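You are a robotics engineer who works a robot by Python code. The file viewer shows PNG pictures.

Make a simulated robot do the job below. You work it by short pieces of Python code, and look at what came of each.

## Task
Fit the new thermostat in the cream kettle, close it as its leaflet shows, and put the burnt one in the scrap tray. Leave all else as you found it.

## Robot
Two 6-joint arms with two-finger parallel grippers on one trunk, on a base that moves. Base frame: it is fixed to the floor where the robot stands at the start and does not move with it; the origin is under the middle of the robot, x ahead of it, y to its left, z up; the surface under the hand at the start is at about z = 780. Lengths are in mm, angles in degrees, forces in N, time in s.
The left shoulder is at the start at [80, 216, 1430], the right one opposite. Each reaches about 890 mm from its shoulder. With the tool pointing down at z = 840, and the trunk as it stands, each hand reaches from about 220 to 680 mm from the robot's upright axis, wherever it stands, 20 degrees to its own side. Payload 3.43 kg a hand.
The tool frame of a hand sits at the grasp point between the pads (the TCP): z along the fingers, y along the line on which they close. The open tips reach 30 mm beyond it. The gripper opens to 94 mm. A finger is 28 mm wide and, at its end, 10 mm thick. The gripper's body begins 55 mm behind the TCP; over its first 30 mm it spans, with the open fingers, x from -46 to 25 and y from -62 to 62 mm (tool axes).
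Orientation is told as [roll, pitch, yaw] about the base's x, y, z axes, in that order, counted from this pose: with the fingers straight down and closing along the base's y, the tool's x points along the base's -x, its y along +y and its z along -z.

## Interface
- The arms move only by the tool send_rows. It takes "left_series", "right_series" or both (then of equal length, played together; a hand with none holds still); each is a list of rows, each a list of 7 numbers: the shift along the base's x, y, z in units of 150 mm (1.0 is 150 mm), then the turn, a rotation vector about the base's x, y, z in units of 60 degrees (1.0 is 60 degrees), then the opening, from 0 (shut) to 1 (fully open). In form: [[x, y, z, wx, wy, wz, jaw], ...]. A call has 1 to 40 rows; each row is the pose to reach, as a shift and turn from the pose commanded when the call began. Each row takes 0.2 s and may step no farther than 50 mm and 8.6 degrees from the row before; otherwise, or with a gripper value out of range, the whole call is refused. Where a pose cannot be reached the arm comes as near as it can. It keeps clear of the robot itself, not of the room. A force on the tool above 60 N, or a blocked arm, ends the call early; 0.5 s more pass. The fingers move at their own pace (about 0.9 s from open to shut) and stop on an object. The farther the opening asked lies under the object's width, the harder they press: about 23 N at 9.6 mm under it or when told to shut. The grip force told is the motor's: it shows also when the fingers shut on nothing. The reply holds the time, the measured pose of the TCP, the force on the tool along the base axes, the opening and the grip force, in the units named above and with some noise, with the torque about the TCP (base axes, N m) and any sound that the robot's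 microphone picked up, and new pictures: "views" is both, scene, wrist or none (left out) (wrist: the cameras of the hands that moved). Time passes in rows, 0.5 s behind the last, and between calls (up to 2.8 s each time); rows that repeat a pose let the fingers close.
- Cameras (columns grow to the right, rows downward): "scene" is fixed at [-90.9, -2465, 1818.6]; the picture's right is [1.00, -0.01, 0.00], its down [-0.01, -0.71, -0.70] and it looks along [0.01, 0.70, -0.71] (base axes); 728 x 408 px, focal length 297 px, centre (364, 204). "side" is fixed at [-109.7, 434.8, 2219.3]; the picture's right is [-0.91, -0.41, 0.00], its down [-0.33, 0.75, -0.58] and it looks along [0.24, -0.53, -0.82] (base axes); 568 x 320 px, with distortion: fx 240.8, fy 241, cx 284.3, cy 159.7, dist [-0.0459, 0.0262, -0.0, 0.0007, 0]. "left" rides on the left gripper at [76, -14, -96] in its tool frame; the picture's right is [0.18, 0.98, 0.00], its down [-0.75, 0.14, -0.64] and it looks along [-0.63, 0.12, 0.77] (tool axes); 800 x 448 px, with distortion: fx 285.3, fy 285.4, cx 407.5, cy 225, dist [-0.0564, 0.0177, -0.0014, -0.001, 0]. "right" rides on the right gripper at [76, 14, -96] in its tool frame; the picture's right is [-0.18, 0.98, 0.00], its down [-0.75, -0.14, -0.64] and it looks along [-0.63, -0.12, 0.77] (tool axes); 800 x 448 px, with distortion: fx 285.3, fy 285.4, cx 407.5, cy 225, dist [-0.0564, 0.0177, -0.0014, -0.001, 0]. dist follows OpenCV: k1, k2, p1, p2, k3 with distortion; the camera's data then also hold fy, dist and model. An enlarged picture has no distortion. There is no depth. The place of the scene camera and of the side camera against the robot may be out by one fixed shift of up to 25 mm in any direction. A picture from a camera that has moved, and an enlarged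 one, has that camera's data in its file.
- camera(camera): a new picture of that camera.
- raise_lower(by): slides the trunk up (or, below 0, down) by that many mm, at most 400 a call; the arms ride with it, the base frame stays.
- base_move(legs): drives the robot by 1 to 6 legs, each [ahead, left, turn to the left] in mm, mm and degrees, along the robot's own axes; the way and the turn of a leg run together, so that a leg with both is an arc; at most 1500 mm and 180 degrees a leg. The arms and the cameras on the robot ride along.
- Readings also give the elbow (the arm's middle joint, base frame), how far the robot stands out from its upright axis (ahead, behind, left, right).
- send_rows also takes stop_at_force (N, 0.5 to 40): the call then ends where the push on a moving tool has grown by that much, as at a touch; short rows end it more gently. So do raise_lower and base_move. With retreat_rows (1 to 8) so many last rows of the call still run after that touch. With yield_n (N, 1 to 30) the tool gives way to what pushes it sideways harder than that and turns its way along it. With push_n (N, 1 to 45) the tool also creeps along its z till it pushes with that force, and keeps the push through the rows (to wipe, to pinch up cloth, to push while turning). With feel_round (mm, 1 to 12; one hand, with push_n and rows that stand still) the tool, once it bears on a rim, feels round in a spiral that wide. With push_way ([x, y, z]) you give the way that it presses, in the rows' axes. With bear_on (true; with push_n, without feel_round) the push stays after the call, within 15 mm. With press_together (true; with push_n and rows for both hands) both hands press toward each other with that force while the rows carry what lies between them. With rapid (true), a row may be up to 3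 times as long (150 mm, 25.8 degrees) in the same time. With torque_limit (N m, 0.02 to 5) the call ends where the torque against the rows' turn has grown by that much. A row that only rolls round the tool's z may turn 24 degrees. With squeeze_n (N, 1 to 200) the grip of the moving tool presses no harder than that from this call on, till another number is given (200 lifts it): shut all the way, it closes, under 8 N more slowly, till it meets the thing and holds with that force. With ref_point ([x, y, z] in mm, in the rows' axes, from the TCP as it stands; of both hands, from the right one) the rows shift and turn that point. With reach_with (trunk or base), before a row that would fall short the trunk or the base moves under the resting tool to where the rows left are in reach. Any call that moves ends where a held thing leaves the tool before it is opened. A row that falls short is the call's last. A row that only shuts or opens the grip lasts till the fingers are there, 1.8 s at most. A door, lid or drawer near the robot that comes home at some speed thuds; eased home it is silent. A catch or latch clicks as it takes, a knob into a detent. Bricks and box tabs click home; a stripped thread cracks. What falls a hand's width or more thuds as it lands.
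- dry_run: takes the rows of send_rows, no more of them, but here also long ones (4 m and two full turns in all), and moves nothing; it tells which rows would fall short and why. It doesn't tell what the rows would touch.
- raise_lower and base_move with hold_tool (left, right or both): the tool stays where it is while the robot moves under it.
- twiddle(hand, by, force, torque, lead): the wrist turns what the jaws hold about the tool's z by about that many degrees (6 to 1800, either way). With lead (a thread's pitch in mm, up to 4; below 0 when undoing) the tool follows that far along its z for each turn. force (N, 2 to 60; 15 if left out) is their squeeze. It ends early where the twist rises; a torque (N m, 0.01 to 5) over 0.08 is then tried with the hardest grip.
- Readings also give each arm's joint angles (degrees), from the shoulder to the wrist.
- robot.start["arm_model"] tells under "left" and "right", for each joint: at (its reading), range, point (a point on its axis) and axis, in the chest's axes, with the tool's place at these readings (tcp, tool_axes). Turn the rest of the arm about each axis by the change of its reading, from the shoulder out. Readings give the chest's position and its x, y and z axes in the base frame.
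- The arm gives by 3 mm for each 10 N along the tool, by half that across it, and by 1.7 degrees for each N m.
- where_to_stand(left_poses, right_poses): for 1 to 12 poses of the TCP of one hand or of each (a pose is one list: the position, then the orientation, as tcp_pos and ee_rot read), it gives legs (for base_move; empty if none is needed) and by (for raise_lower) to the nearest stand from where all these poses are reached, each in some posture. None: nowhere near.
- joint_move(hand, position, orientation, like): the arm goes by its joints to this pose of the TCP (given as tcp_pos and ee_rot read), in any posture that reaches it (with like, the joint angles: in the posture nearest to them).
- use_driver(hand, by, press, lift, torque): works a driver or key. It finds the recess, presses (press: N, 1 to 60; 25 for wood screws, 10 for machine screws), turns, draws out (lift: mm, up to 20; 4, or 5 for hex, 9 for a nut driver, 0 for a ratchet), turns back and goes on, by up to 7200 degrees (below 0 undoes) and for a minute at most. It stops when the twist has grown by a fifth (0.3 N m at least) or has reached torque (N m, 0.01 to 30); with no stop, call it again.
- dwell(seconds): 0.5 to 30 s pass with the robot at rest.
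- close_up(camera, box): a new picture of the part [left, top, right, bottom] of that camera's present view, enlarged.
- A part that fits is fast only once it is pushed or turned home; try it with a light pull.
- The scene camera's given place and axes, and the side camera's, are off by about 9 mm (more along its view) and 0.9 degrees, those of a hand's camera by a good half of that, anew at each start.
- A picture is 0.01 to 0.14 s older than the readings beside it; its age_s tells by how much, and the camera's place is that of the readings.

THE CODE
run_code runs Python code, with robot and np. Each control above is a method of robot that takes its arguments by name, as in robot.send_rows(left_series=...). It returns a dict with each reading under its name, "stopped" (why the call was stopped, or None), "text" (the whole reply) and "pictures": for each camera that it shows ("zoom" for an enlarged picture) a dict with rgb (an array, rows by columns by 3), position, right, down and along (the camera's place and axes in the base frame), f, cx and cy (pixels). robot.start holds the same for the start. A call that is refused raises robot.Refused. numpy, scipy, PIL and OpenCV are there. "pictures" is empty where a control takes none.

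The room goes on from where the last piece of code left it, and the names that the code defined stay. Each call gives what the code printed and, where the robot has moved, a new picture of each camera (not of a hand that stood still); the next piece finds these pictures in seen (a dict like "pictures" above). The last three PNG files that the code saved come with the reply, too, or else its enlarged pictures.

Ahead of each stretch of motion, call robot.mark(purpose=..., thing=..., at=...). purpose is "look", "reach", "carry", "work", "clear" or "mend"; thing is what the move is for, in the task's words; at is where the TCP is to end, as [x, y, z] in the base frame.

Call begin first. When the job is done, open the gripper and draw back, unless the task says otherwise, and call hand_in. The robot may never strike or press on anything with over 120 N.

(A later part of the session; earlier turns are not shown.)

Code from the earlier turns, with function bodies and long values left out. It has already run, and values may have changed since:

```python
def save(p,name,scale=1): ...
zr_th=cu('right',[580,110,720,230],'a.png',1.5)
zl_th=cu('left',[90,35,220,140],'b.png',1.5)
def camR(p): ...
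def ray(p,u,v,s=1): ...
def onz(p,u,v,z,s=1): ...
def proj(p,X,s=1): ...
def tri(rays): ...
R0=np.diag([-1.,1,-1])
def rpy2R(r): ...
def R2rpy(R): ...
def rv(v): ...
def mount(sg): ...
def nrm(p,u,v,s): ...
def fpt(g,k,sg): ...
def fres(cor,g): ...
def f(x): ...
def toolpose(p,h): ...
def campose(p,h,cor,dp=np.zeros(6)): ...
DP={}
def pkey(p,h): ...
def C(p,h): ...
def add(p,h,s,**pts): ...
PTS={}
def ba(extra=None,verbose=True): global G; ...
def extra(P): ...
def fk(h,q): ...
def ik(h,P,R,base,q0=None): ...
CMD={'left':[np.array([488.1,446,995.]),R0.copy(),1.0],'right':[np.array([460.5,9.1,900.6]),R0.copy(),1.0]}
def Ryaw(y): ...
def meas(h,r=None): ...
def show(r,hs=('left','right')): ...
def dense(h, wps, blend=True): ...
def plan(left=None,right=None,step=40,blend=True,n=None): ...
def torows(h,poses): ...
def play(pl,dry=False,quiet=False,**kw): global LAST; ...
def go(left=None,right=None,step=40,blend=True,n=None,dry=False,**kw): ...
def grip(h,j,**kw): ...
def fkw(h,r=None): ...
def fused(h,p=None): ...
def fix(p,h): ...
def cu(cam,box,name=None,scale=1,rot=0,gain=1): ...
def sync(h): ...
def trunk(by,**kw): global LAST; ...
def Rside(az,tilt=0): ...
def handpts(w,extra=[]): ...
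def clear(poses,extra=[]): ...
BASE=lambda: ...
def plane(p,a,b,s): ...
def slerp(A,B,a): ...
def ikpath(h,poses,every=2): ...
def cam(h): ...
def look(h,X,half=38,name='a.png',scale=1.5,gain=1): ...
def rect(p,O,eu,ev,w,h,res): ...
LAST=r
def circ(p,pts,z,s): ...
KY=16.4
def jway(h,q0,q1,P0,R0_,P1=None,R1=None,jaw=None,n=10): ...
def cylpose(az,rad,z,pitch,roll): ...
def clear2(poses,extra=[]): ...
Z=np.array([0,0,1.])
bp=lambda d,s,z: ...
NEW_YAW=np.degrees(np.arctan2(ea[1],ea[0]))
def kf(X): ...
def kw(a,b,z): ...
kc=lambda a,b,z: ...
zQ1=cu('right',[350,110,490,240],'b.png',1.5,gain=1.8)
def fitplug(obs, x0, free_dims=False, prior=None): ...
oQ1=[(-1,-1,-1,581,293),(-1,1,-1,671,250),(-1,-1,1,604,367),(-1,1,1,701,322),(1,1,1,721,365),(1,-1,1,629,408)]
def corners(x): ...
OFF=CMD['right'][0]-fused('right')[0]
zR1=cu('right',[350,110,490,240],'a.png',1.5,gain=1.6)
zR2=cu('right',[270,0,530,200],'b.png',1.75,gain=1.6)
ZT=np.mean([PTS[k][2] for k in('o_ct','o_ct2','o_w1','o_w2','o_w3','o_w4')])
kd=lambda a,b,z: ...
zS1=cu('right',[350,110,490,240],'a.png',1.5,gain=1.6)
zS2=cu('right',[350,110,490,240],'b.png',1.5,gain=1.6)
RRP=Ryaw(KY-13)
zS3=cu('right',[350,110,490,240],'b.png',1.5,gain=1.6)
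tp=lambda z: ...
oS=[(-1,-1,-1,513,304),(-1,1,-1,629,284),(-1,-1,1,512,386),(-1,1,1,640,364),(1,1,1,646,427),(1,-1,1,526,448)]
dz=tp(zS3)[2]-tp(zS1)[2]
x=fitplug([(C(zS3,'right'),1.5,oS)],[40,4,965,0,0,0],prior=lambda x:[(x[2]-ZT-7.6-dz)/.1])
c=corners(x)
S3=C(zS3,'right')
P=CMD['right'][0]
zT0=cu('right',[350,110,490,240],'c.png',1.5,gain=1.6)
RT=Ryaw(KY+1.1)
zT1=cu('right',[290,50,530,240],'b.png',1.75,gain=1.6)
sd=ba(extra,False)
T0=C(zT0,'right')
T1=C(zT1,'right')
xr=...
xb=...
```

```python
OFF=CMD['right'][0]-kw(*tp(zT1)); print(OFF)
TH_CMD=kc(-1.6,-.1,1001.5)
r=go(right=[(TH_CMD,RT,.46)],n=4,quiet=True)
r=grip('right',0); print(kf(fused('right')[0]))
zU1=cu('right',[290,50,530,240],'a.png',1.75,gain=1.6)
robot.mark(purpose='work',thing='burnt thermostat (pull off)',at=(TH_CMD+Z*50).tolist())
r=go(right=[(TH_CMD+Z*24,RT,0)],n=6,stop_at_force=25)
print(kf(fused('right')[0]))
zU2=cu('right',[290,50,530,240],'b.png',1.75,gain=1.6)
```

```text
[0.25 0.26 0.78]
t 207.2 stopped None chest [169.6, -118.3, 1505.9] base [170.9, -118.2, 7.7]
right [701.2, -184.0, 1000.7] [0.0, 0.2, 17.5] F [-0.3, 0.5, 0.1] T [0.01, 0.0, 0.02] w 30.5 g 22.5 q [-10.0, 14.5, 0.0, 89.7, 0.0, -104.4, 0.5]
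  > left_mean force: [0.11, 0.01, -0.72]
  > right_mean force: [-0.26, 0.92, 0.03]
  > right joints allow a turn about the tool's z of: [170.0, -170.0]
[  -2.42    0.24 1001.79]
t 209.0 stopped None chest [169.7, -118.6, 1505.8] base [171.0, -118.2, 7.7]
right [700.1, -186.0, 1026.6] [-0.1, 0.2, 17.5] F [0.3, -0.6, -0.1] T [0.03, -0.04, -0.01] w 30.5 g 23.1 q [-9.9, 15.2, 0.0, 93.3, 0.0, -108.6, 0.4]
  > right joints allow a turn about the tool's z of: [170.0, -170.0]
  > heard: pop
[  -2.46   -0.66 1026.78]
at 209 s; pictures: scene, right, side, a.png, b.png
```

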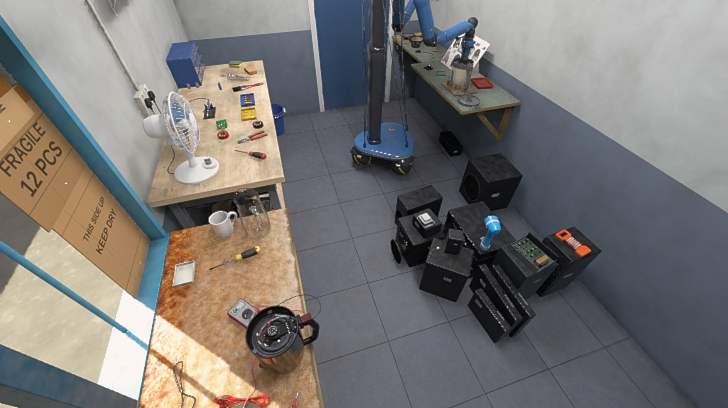

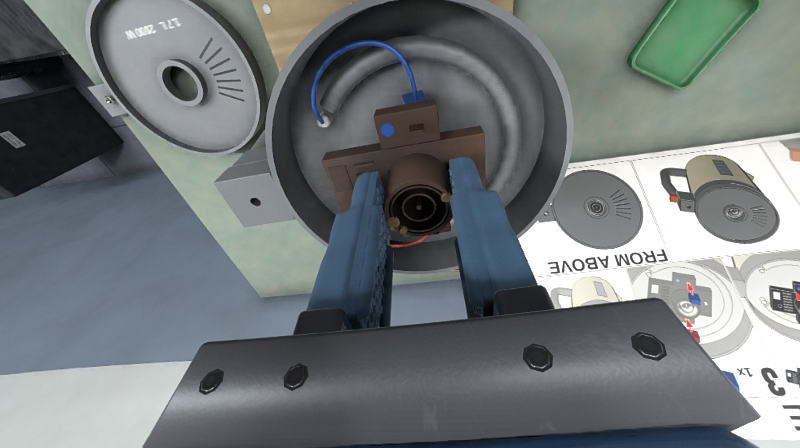

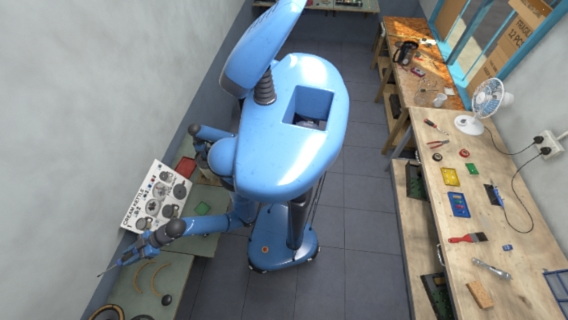

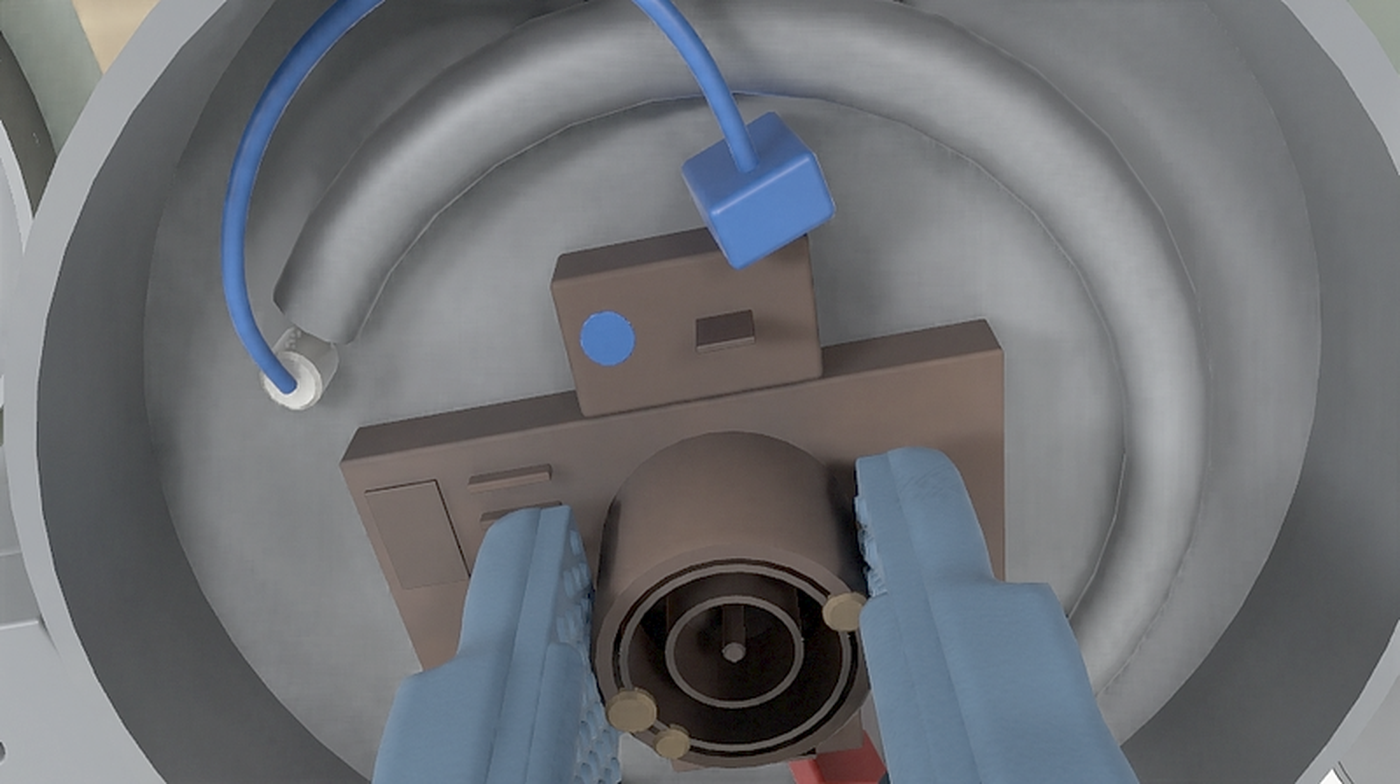

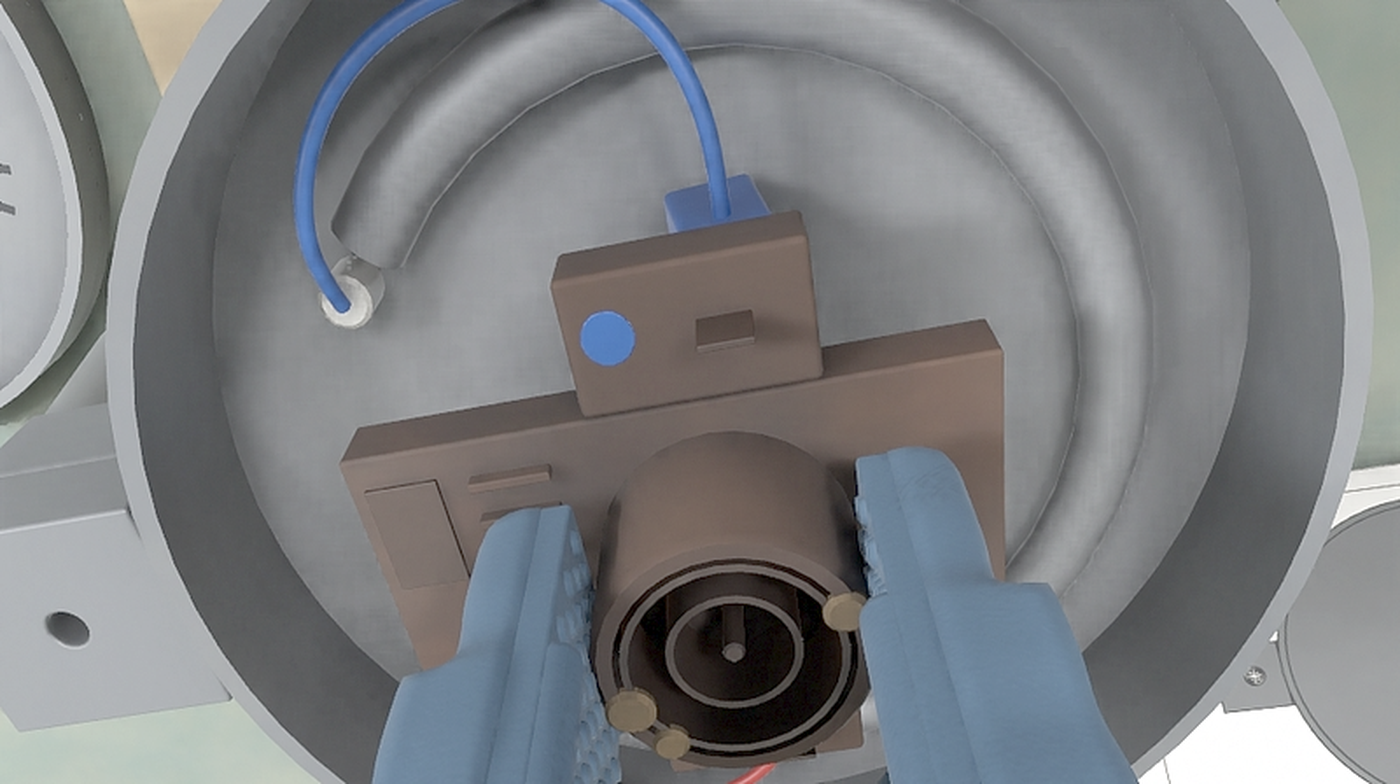

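```python
z=cu('scene',[150,245,270,320],'a.png',1.5); z=cu('scene',[195,85,285,145],'b.png',1.5)
SHR=np.array([169.8,-118.5,0])+rv([0,0,7.9])@[79.7,-215.8,0]
def rpose(P,pitch,roll):
    P=np.array(P,float); az=np.degrees(np.arctan2(*(P-SHR)[[1,0]])); return P,rv([0,0,az])@rv([0,-pitch,0])@rv([0,0,roll])@R0
def armclear(poses,zc_):
    q=LAST['right_joint angles']; out=[]; b=(169.8,-118.5,7.9,zc_); Rb=rv([0,0,7.9]); o=np.array([b[0],b[1],zc_])
    for P,R,j in poses:
        q,e,el=ik('right',P,R,b,q); pts=[Rb@p+o for p in fk('right',q)[2]]
        X=np.array([pts[5]+(pts[4]-pts[5])*t for t in np.linspace(0,1.4,15)]+[pts[3],pts[6]])
        dd=np.hypot(np.maximum(np.linalg.norm(X[:,:2]-[701,-185],axis=1)-77,0),np.maximum(X[:,2]-983,0)).min()-45
        out.append(np.r_[q[[0,1,3,4,5,6]],e,dd])
    return np.array(out)
TRAY=rpose((892,-146,1030),8,88)
pl=plan(right=[(TH_CMD+Z*48,RT,0),rpose((800,-166,1056),4,50)+(0,),rpose((880,-148,1052),8,85)+(0,),TRAY+(0,)],step=42,blend=20)
TX=[[x,y,49] for x,y in[(36,14),(36,-14),(-36,14),(-36,-14),(20,34),(-20,34),(20,-44),(-20,-44)]]
print(np.array([(np.array(TX)@R.T+P)[:,2].min() for P,R,_ in pl['right']]),clear2(pl['right'],TX))
play(pl,dry=True)
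low=[(TRAY[0]-Z*dz,TRAY[1],0.5) for dz in(180,196)]
print(armclear(low,1326),clear(low,TX),clear2(low,TX)); print(np.array(TX)@TRAY[1].T+low[1][0])
```

```text
[ 990.7  1001.55 1001.98 1002.42 1002.89 1003.33 1003.76 1004.2  1003.69 1002.4  1001.18 1000.04  998.97  988.31  976.65] [81.51 84.57]
15 rows; every row is in reach
[[ -8.    48.4   37.4   -0.   -77.8  -88.     0.    31.73]
 [ -8.    49.9   31.5   -0.   -73.4  -88.     0.    22.29]] [ 49.55 114.28   1.65] [68.8  84.57]
[[ 893.79 -182.4   783.35]
 [ 920.7  -175.73  787.25]
 [ 876.41 -112.53  783.7 ]
 [ 903.33 -105.85  787.6 ]
 [ 870.7  -171.64  780.65]
 [ 861.05 -132.82  780.85]
 [ 945.68 -153.05  791.5 ]
 [ 936.02 -114.23  791.69]]
at 209 s; pictures: scene, side, a.png, b.png
```

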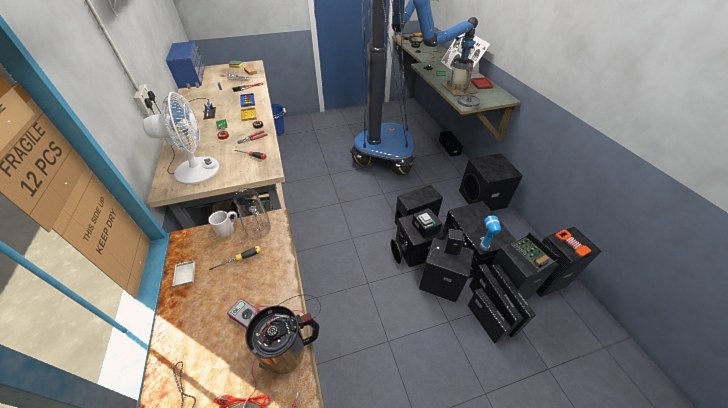

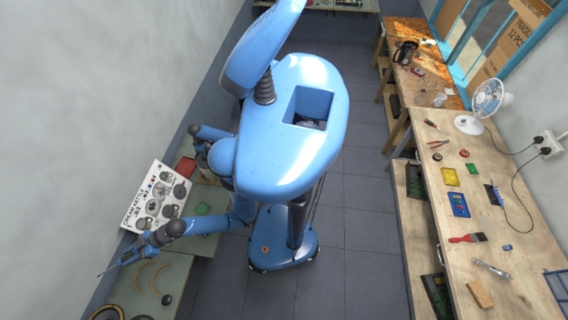

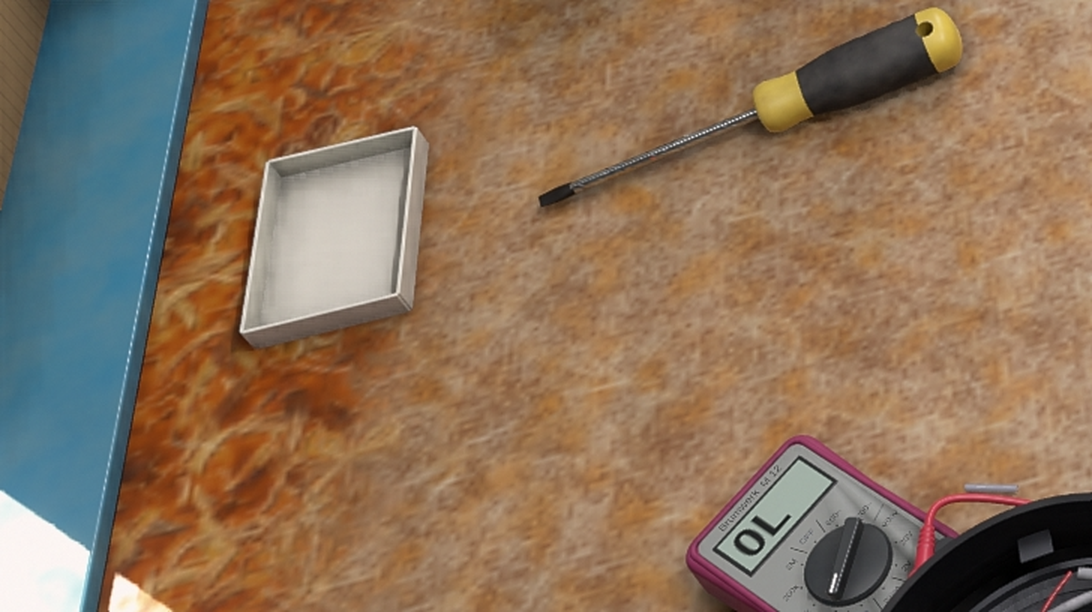

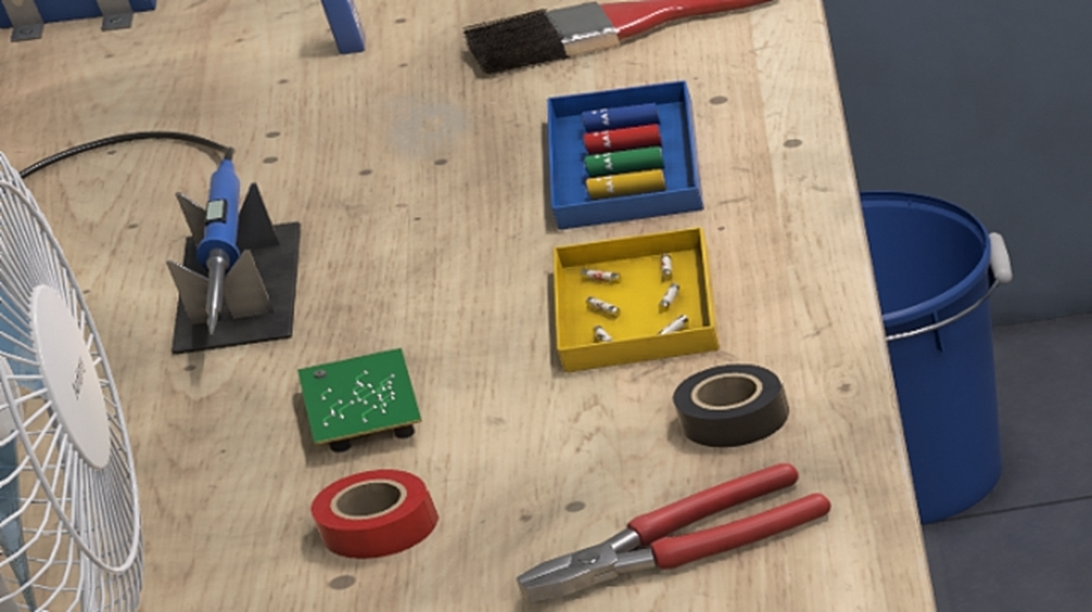

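```python
robot.mark(purpose='carry',thing='burnt thermostat, to the scrap tray',at=[892,-146,837])
r=play(pl)
zV0=cu('side',[180,135,235,188],'b.png',2.5,gain=1.3); zV1=cu('scene',[445,50,480,75],'c.png',1.5,gain=1.4)
r=trunk(-178)
z=cu('scene',[425,35,505,100],'a.png',2)
```

```text
t 212.7 stopped None chest [169.8, -118.6, 1505.8] base [171.0, -118.2, 7.7]
right [891.5, -146.0, 1028.3] [-8.1, -0.2, 104.0] F [0.6, 0.5, 0.0] T [0.02, 0.02, 0.01] w 30.5 g 22.7 q [-8.0, 47.6, 0.0, 38.8, -0.2, -78.3, -88.2]
  > right joints allow a turn about the tool's z of: [260.0, -80.0]
t 215.5 stopped None chest [170.6, -118.3, 1327.6] base [171.0, -118.2, 7.7]
left [523.4, 465.4, 1077.5] [-0.8, -72.1, 50.7] F [0.7, -0.3, -1.1] T [-0.02, 0.05, -0.01] w 33.3 g 22.9 q [41.9, -4.3, 0.0, 134.6, -0.1, -58.1, 0.3]
right [890.4, -146.5, 850.5] [-8.1, -0.2, 104.0] F [-0.5, 0.1, 0.1] T [-0.01, -0.05, 0.02] w 30.5 g 23.6 q [-8.0, 47.6, 0.0, 38.8, -0.2, -78.4, -88.1]
trunk moved -178.0 [-659.0, 181.0]
at 215 s; pictures: scene, right, left, side, b.png, c.png, a.png
```

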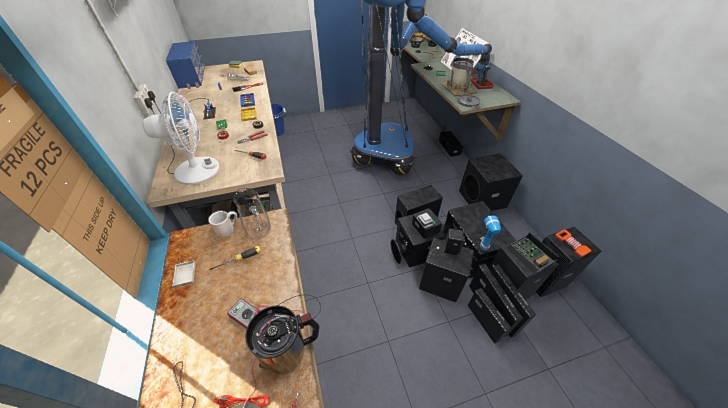

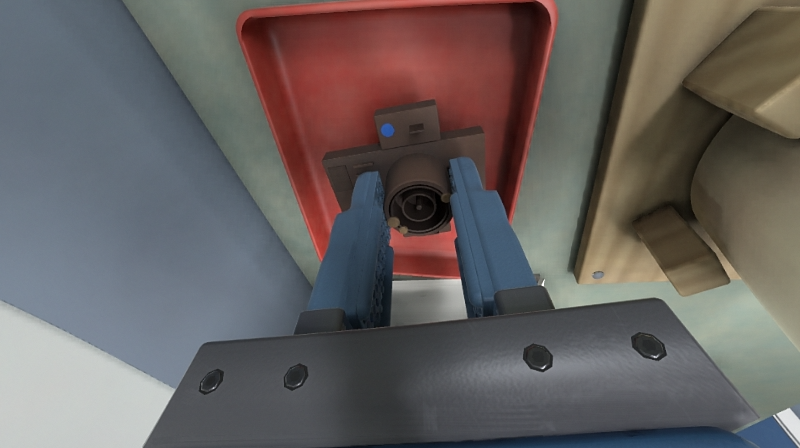

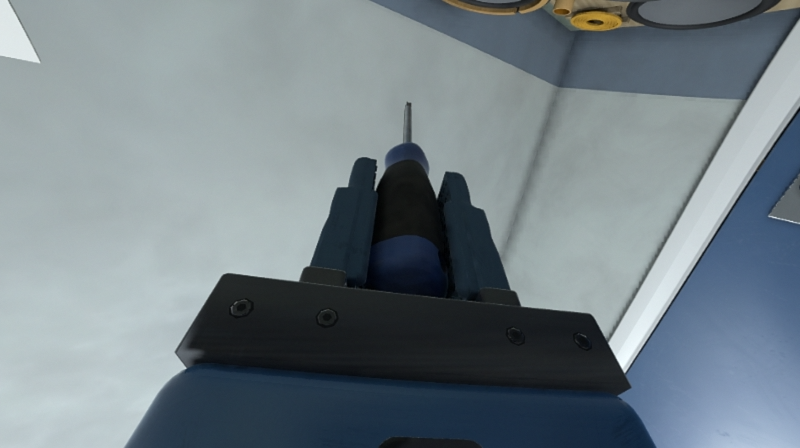

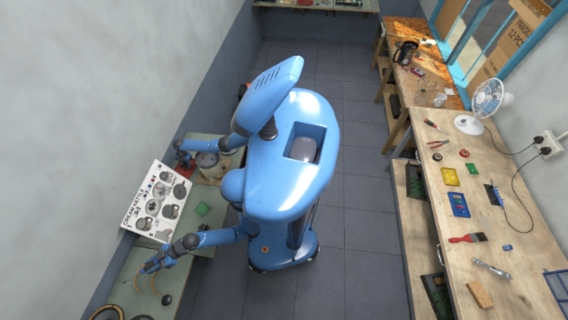

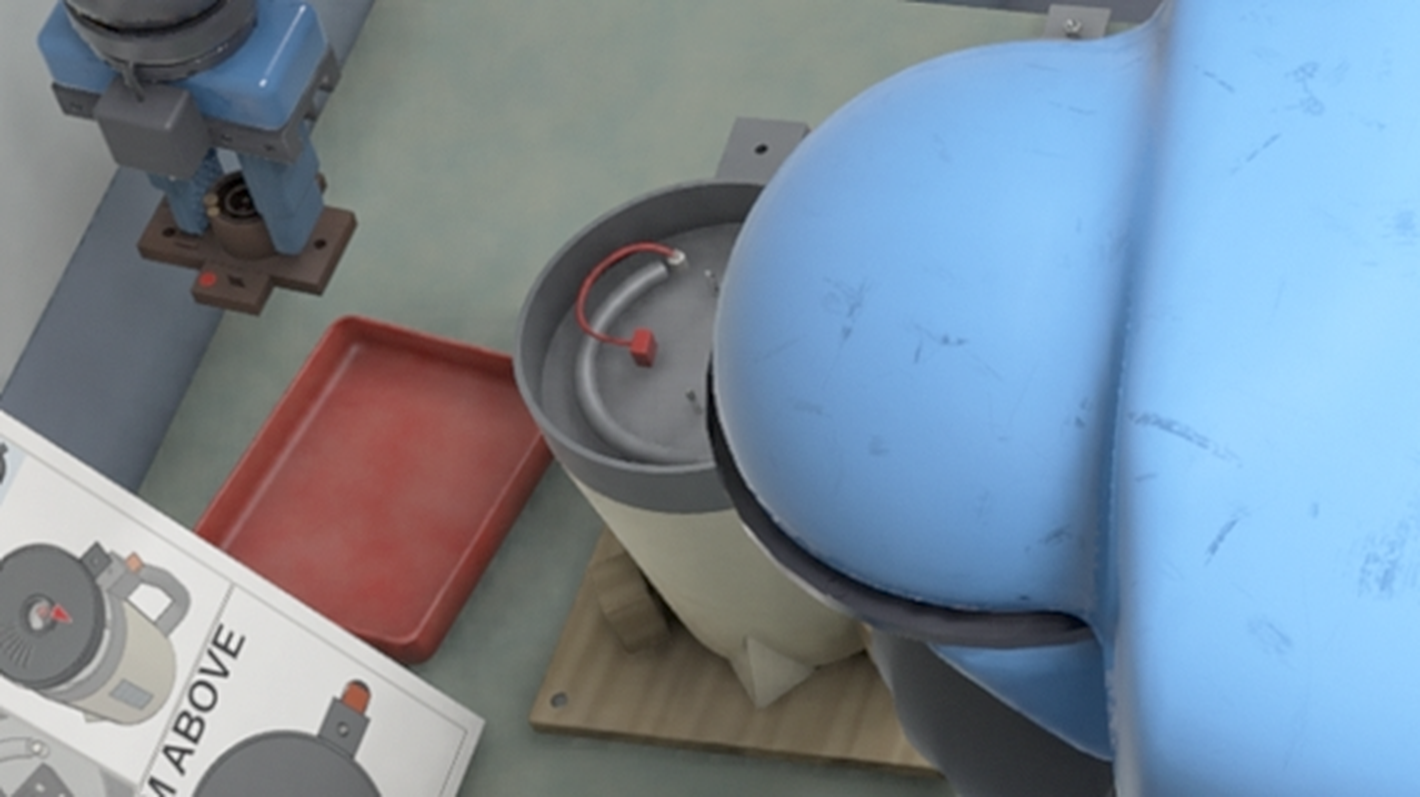

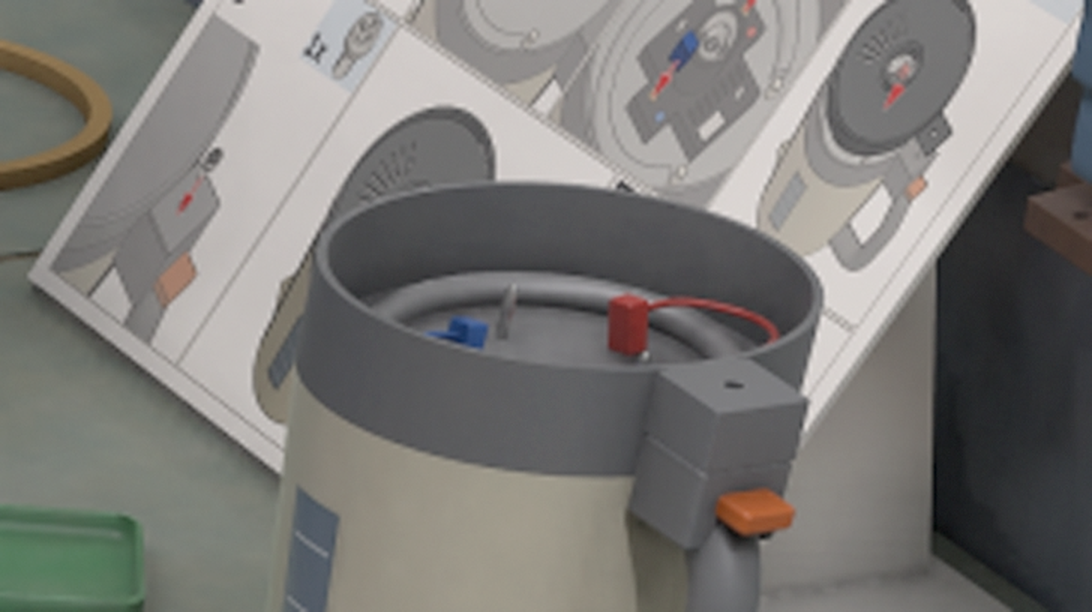

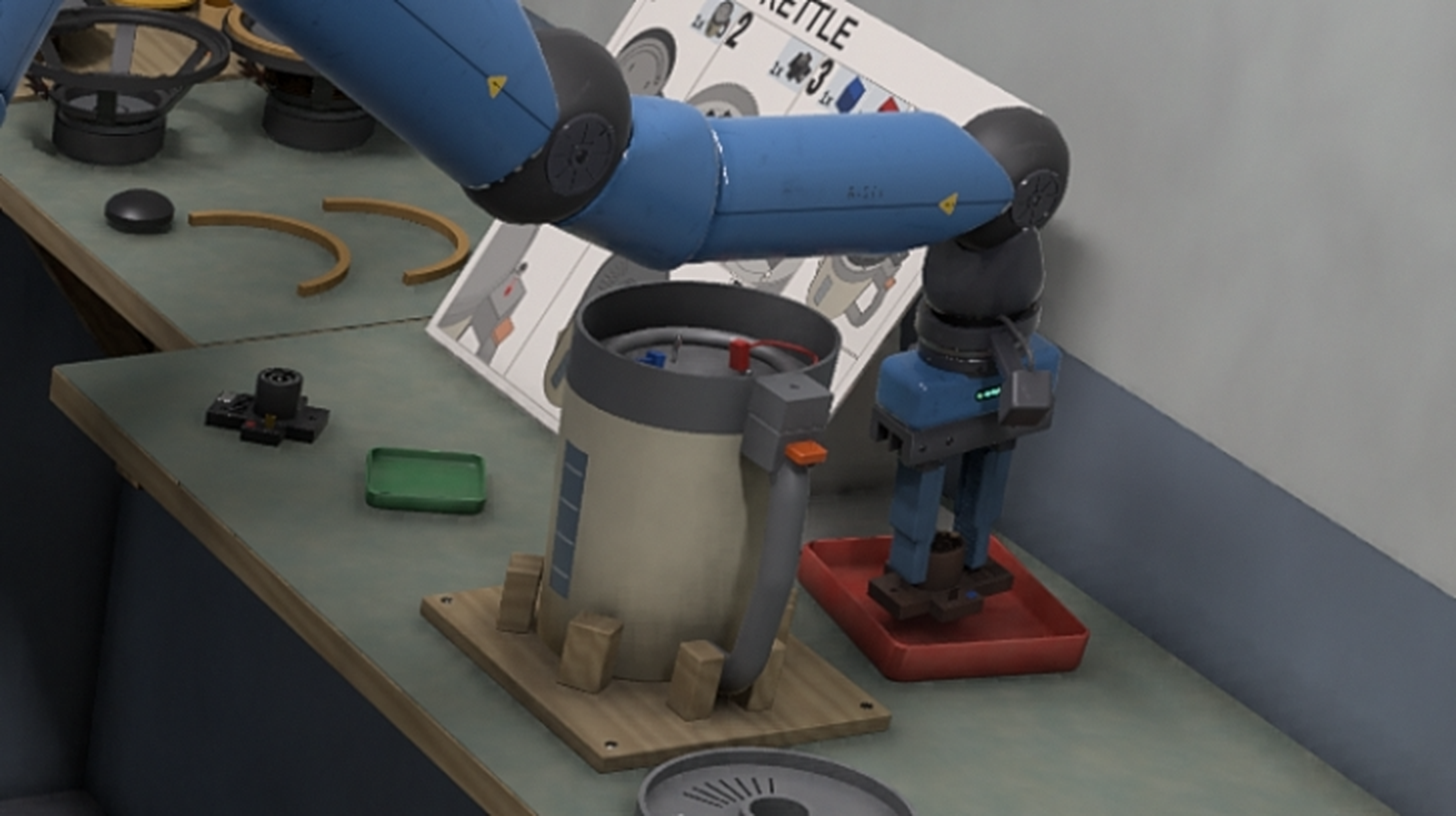

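```python
P,R,_=CMD['right']
r=go(right=[(P-Z*18,R,0)],n=6,stop_at_force=2)
if r['stopped']: sync('right'); CMD['right'][1]=R
P=CMD['right'][0]
robot.mark(purpose='clear',thing='burnt thermostat',at=(P+Z*30).tolist())
r=play({'right':[(P,R,.5)]*3+[(P+Z*8,R,.52),(P+Z*28,R,.52)]})
def handpts(w,extra=[]):
    p=[[x,y*(w/2+t),z] for x in(-14,14) for y in(-1,1) for z,t in((30,10),(0,14),(-55,16))]
    p+=[[x,y,z] for x in(-46,25) for y in(-max(52,w/2+16),0,max(52,w/2+16)) for z in(-55,-85,-130)]+[[100,y,z] for y in(-32,32) for z in(-80,-120)]+[[-72,y,z] for y in(-25,25) for z in(-90,-140)]
    return np.array(p+extra,float)
NEWP=PTS['n_pin'].copy(); NEW_R=Ryaw(NEW_YAW-90); print(NEWP,NEW_YAW,PTS['n_c1b'])
pl=plan(right=[rpose((885,-147,1010),17,88)+(.55,),rpose((800,-40,1035),26,89)+(.55,),rpose((650,110,960),12,90)+(.55,),((NEWP[0],NEWP[1],880),NEW_R,.55)],step=44,blend=50)
print(armclear(pl['right'][::2],1327.6),clear(pl['right']),clear2(pl['right']))
d=play(pl,dry=True)
```

```text
(CMD reset to measured)
t 217.2 stopped stopped in row 6 (right hand): the force on the tool changed by as much as was asked; the commanded pose now lies on the row's line, as far along as the tool got chest [171.1, -118.3, 1327.5] base [171.0, -118.2, 7.7]
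right [890.0, -147.2, 836.3] [-8.0, -0.2, 104.0] F [-0.8, 0.0, 0.4] T [0.01, 0.01, 0.01] w 30.5 g 23.5 q [-8.0, 48.4, 0.0, 34.8, -0.2, -75.1, -88.1]
  > right joints allow a turn about the tool's z of: [260.0, -80.0]
  > stopped in row 6 (right hand): the force on the tool changed by as much as was asked; the commanded pose now lies on the row's line, as far along as the tool got
sync right [ 890.48 -147.41  837.41] [ -8.04  -0.11 104.03] | meas [ 890.  -147.2  836.3] fk [ 891.   -147.61  837.32]
t 219.3 stopped None chest [171.0, -118.2, 1327.5] base [171.0, -118.2, 7.7]
right [890.3, -147.7, 863.4] [-8.0, -0.2, 104.0] F [0.3, -0.1, 0.4] T [0.0, 0.01, 0.02] w 49.6 g 0.0 q [-8.0, 46.8, 0.0, 42.8, -0.2, -81.6, -88.2]
  > right joints allow a turn about the tool's z of: [260.0, -80.0]
[536.45 187.94 811.85] -116.49866685877657 [488.72 189.74 780.35]
[[  -8.     45.6    47.8     0.    -84.5   -88.1     0.     40.67]
 [  -8.1    42.6    65.8     0.    -95.    -88.      0.     45.99]
 [ -11.7    39.4    83.      0.3  -102.6   -88.4     0.     51.22]
 [ -19.6    34.4    93.5     0.1  -103.6   -89.1     0.     60.62]
 [ -27.9    32.2    94.2    -0.5  -105.4   -89.7     0.     79.99]
 [ -36.     32.     89.9    -0.5  -106.3   -90.      0.    107.32]
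 [ -44.     33.1    82.2    -0.3  -105.6   -90.1     0.    142.3 ]
 [ -51.6    35.4    70.7    -0.3  -102.9   -90.2     0.    180.06]
 [ -55.2    37.9    62.4     0.   -100.3   -90.4     0.    199.32]] [ 42.03 109.79  65.78] [49.8  93.38]
17 rows; every row is in reach
at 219 s; pictures: scene, right, side
```

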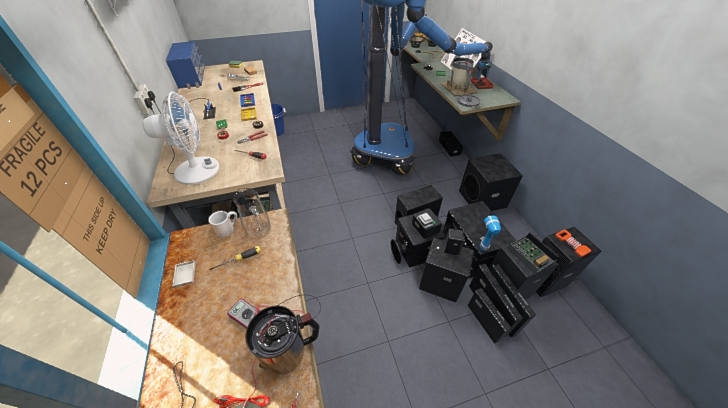

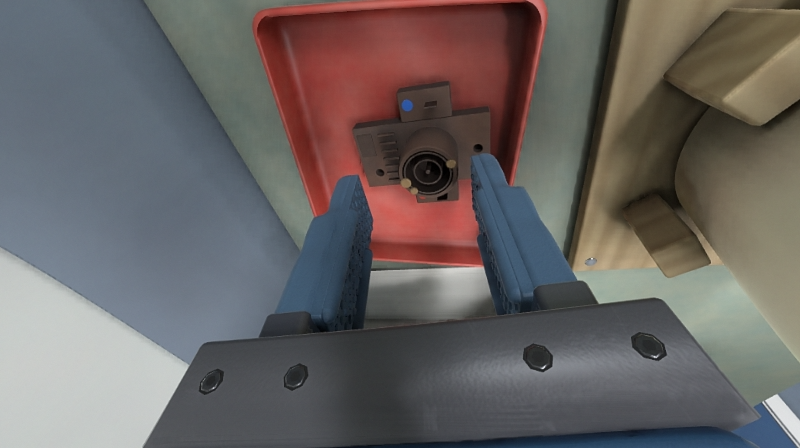

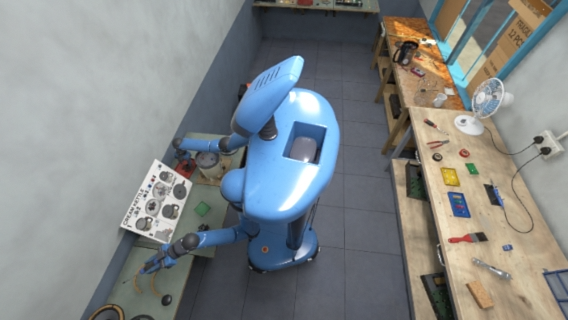

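```python
robot.mark(purpose='reach',thing='new thermostat',at=[536.5,188,830])
r=play(pl)
zW1=cu('right',[310,80,530,240],'a.png',1.75,gain=1.6); print(CMD['right'][0],fused('right')[0])
zW2=cu('side',[190,145,225,175],'b.png',2.5,gain=1.3)
```

```text
t 223.3 stopped None chest [170.8, -118.4, 1327.6] base [171.0, -118.2, 7.7]
right [536.2, 189.7, 878.0] [0.1, 0.0, 153.6] F [-0.7, 0.4, 0.0] T [0.01, 0.01, -0.01] w 52.9 g 0.0 q [-55.3, 38.1, 0.0, 61.9, 0.0, -100.1, -90.3]
  > right joints allow a turn about the tool's z of: [260.0, -80.0]
[536.45 187.94 880.  ] [536.77 189.43 879.34]
at 223 s; pictures: scene, right, side, a.png, b.png
```

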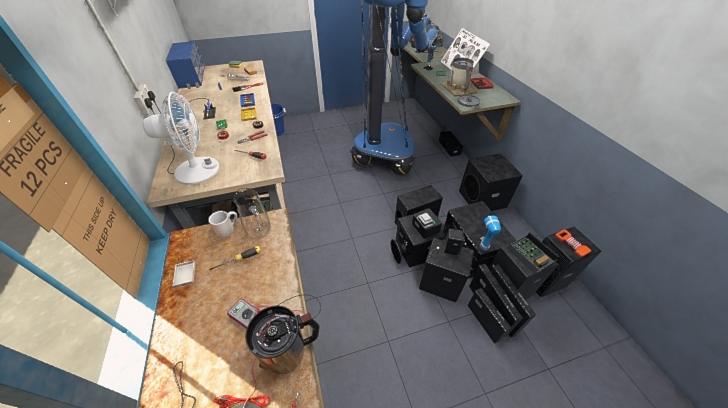

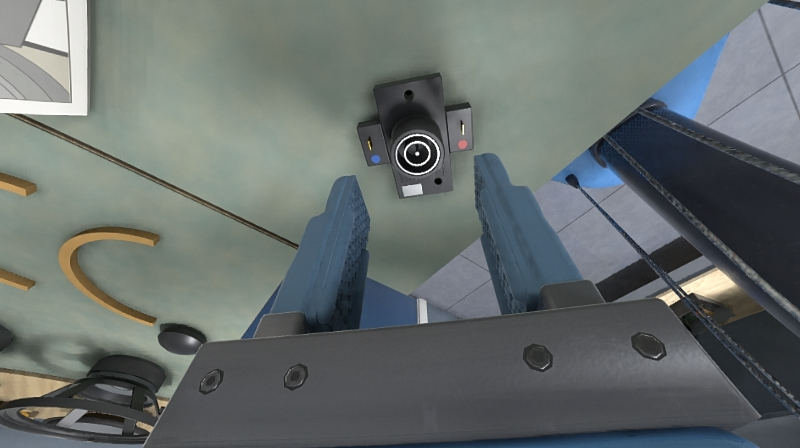

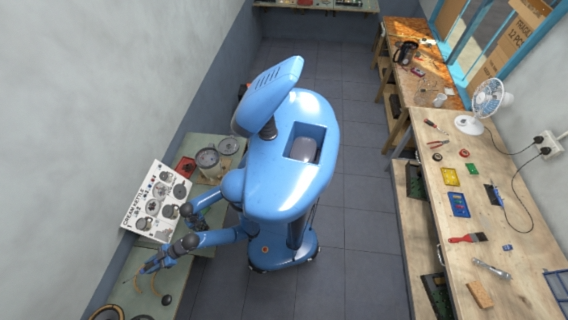

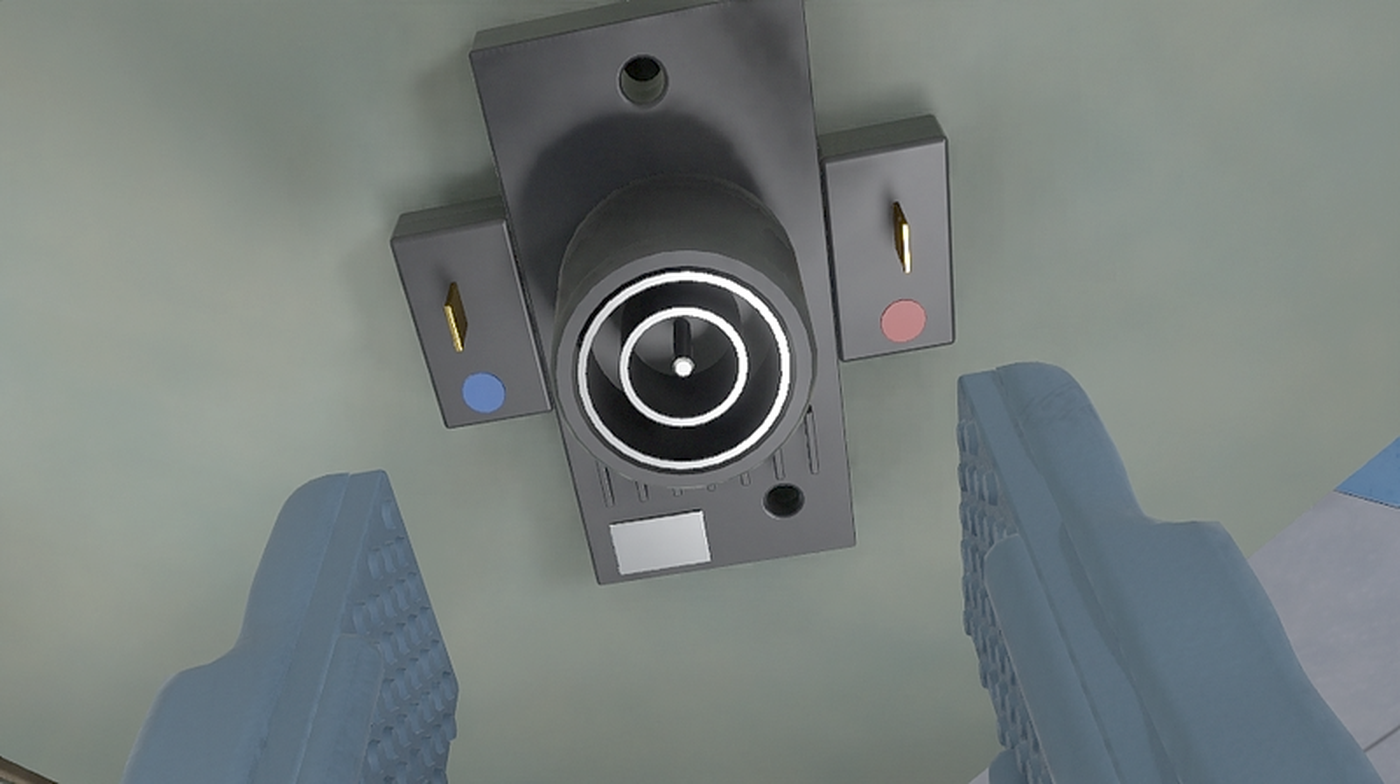

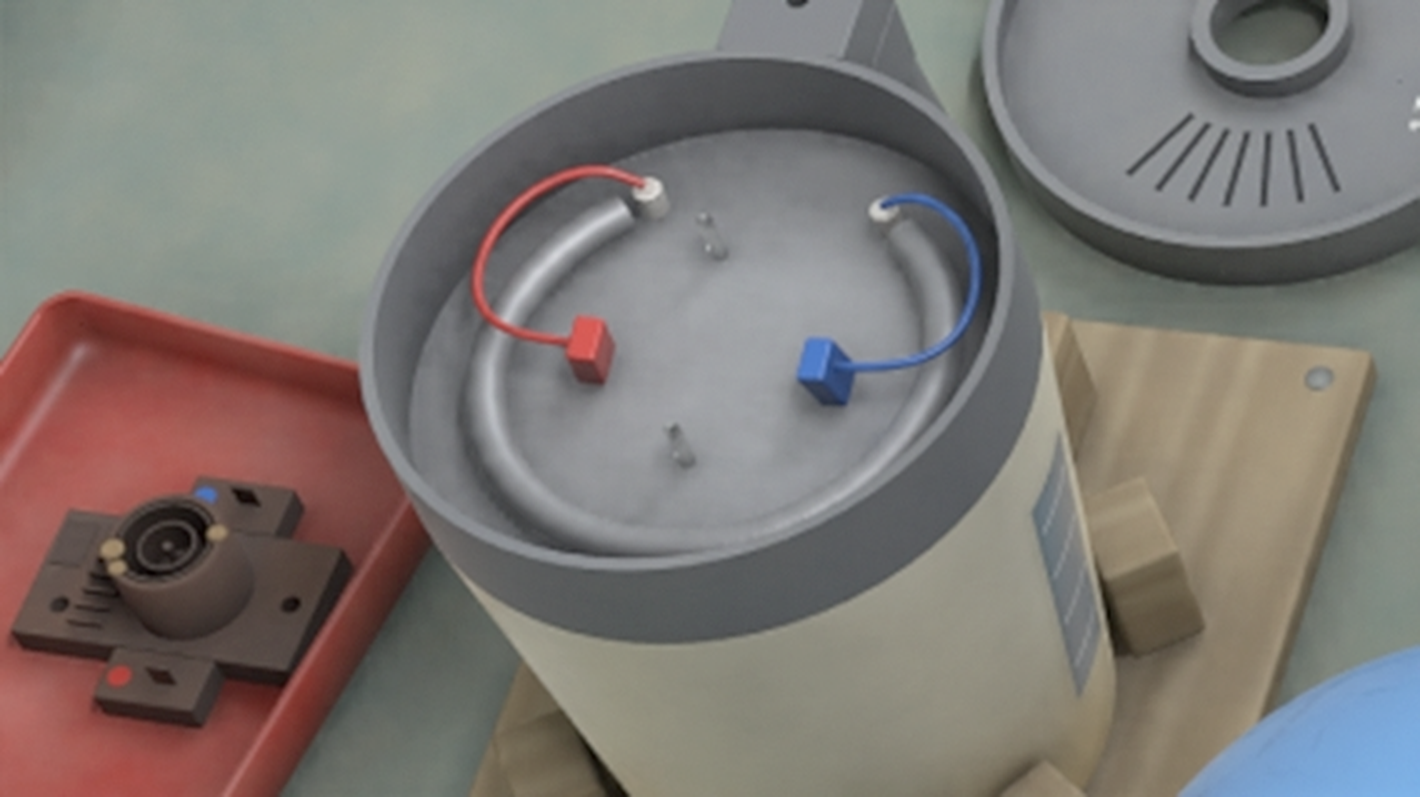

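```python
add(zW1,'right',1.75,n_pin=(683,367),n_red=(903,320),n_blue=(483,392),n_holeA=(783,500),n_c1=(856,545),n_c2=(599,584),n_lab1=(711,560),n_lab2=(620,574),n_lab3=(609,525),n_lab4=(702,510),n_holeB=(643,80),n_c3=(471,53),n_rw1=(947,138),n_bw2=(391,240),n_wing=(954,344),n_bw1=(447,428))
add(zr_th,'right',1.5,n_holeB=(429,549),n_c3=(497,608),n_rw1=(299,426)); add(zl_th,'left',1.5,n_c3=(694,630),n_bw2=(816,592),n_bw1=(845,464))
sd=ba(extra)
ea=PTS['n_red']-PTS['n_blue']; ea[2]=0; ea/=np.linalg.norm(ea); eb=np.cross(Z,ea); NEW_YAW=np.degrees(np.arctan2(ea[1],ea[0])); O=PTS['n_pin'].copy(); print(NEW_YAW,O); O[2]=np.mean([PTS[k][2] for k in('n_c1','n_c2','n_c3','n_holeA','n_holeB','n_wing')]); print(O)
NM={k:np.array([(v-O)@ea,(v-O)@eb,(v-O)[2]]) for k,v in PTS.items() if k.startswith('n_')}
for k in NM: print(k,NM[k])
tw=toolpose(zW1,'right')[0]+DP[pkey(zW1,'right')][:3]; print(tw)
W1=C(zW1,'right'); print('hole dia',np.linalg.norm(onz(W1,620,83,O[2],1.75)-onz(W1,667,77,O[2],1.75)))
tgt=CMD['right'][0]+(np.array([O[0],O[1],O[2]+41])-tw)
r=go(right=[(tgt,Ryaw(NEW_YAW-90),.44)],n=5,quiet=True); print(fused('right')[0],LAST['right_contact_force'])
r=grip('right',0); print(fused('right')[0])
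zW3=cu('right',[310,80,530,240],'a.png',1.75,gain=1.6)
```

```text
right [-1.91 -5.63 10.23  0.01  0.22 -0.3 ] +- [0.29 0.1  0.49 0.03 0.06 0.04]
left [ 4.43 -0.36 -1.47  0.01 -0.16  0.03] +- [0.33 0.16 0.5  0.04 0.07 0.05]
side [-1.38  1.02 -7.97  0.16 -0.11 -0.61] +- [3.17 3.45 3.19 0.12 0.13 0.07]
scene [  3.   -14.17  18.27  -0.47  -0.09  -0.32] +- [5.55 4.55 6.15 0.11 0.13 0.1 ]
big res [('t_nr', 'scene', [2.6, -2.0]), ('screw', 'right', [-0.3, -2.3]), ('o_q3', 'right', [2.3, -1.3]), ('o_ct2', 'right', [-2.1, 0.6]), ('o_q3', 'right', [-7.0, 7.5]), ('o_q4', 'right', [-6.9, 3.7])]
-116.31854597524433 [536.72 188.08 811.71]
[536.72 188.08 789.81]
n_blue [-28.9   -8.9    0.61]
n_c1 [ 19.75 -43.52  -0.  ]
n_c1b [ 19.6  -43.64  -9.57]
n_c2 [-19.53 -43.7   -0.08]
n_holeA [ 10.16 -33.9    0.08]
n_lab1 [ -2.03 -41.71   0.81]
n_lab2 [-15.94 -41.77   0.84]
n_lab3 [-16.2  -33.12   0.78]
n_lab4 [ -2.05 -33.02   0.85]
n_pin [ 0.   0.  21.9]
n_red [28.96 -8.9   0.36]
n_wing [ 35.47 -13.6    0.12]
n_bw1 [-35.63 -13.65  -0.12]
n_bw2 [-35.69  13.6   -0.6 ]
n_c3 [-19.72  33.76  -0.06]
n_holeB [-0.06 27.05 -0.07]
n_rw1 [35.65 13.67 -0.1 ]
[536.36 189.17 879.22]
hole dia 5.68767048420977
[536.66 186.94 831.68] [0.0, 0.2, 0.0]
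t 225.8 stopped None chest [170.7, -118.3, 1327.6] base [171.0, -118.2, 7.7]
right [536.2, 187.5, 831.8] [0.2, -0.1, 153.5] F [0.2, 0.0, 0.9] T [0.03, 0.02, -0.01] w 30.8 g 23.0 q [-55.2, 37.9, 0.0, 53.9, 0.1, -91.9, -90.4]
  > left_mean force: [0.12, 0.02, -1.12]
  > right_mean force: [0.07, 0.1, 0.4]
  > right joints allow a turn about the tool's z of: [260.0, -80.0]
[536.79 187.45 832.45]
at 226 s; pictures: scene, right, side, a.png
```

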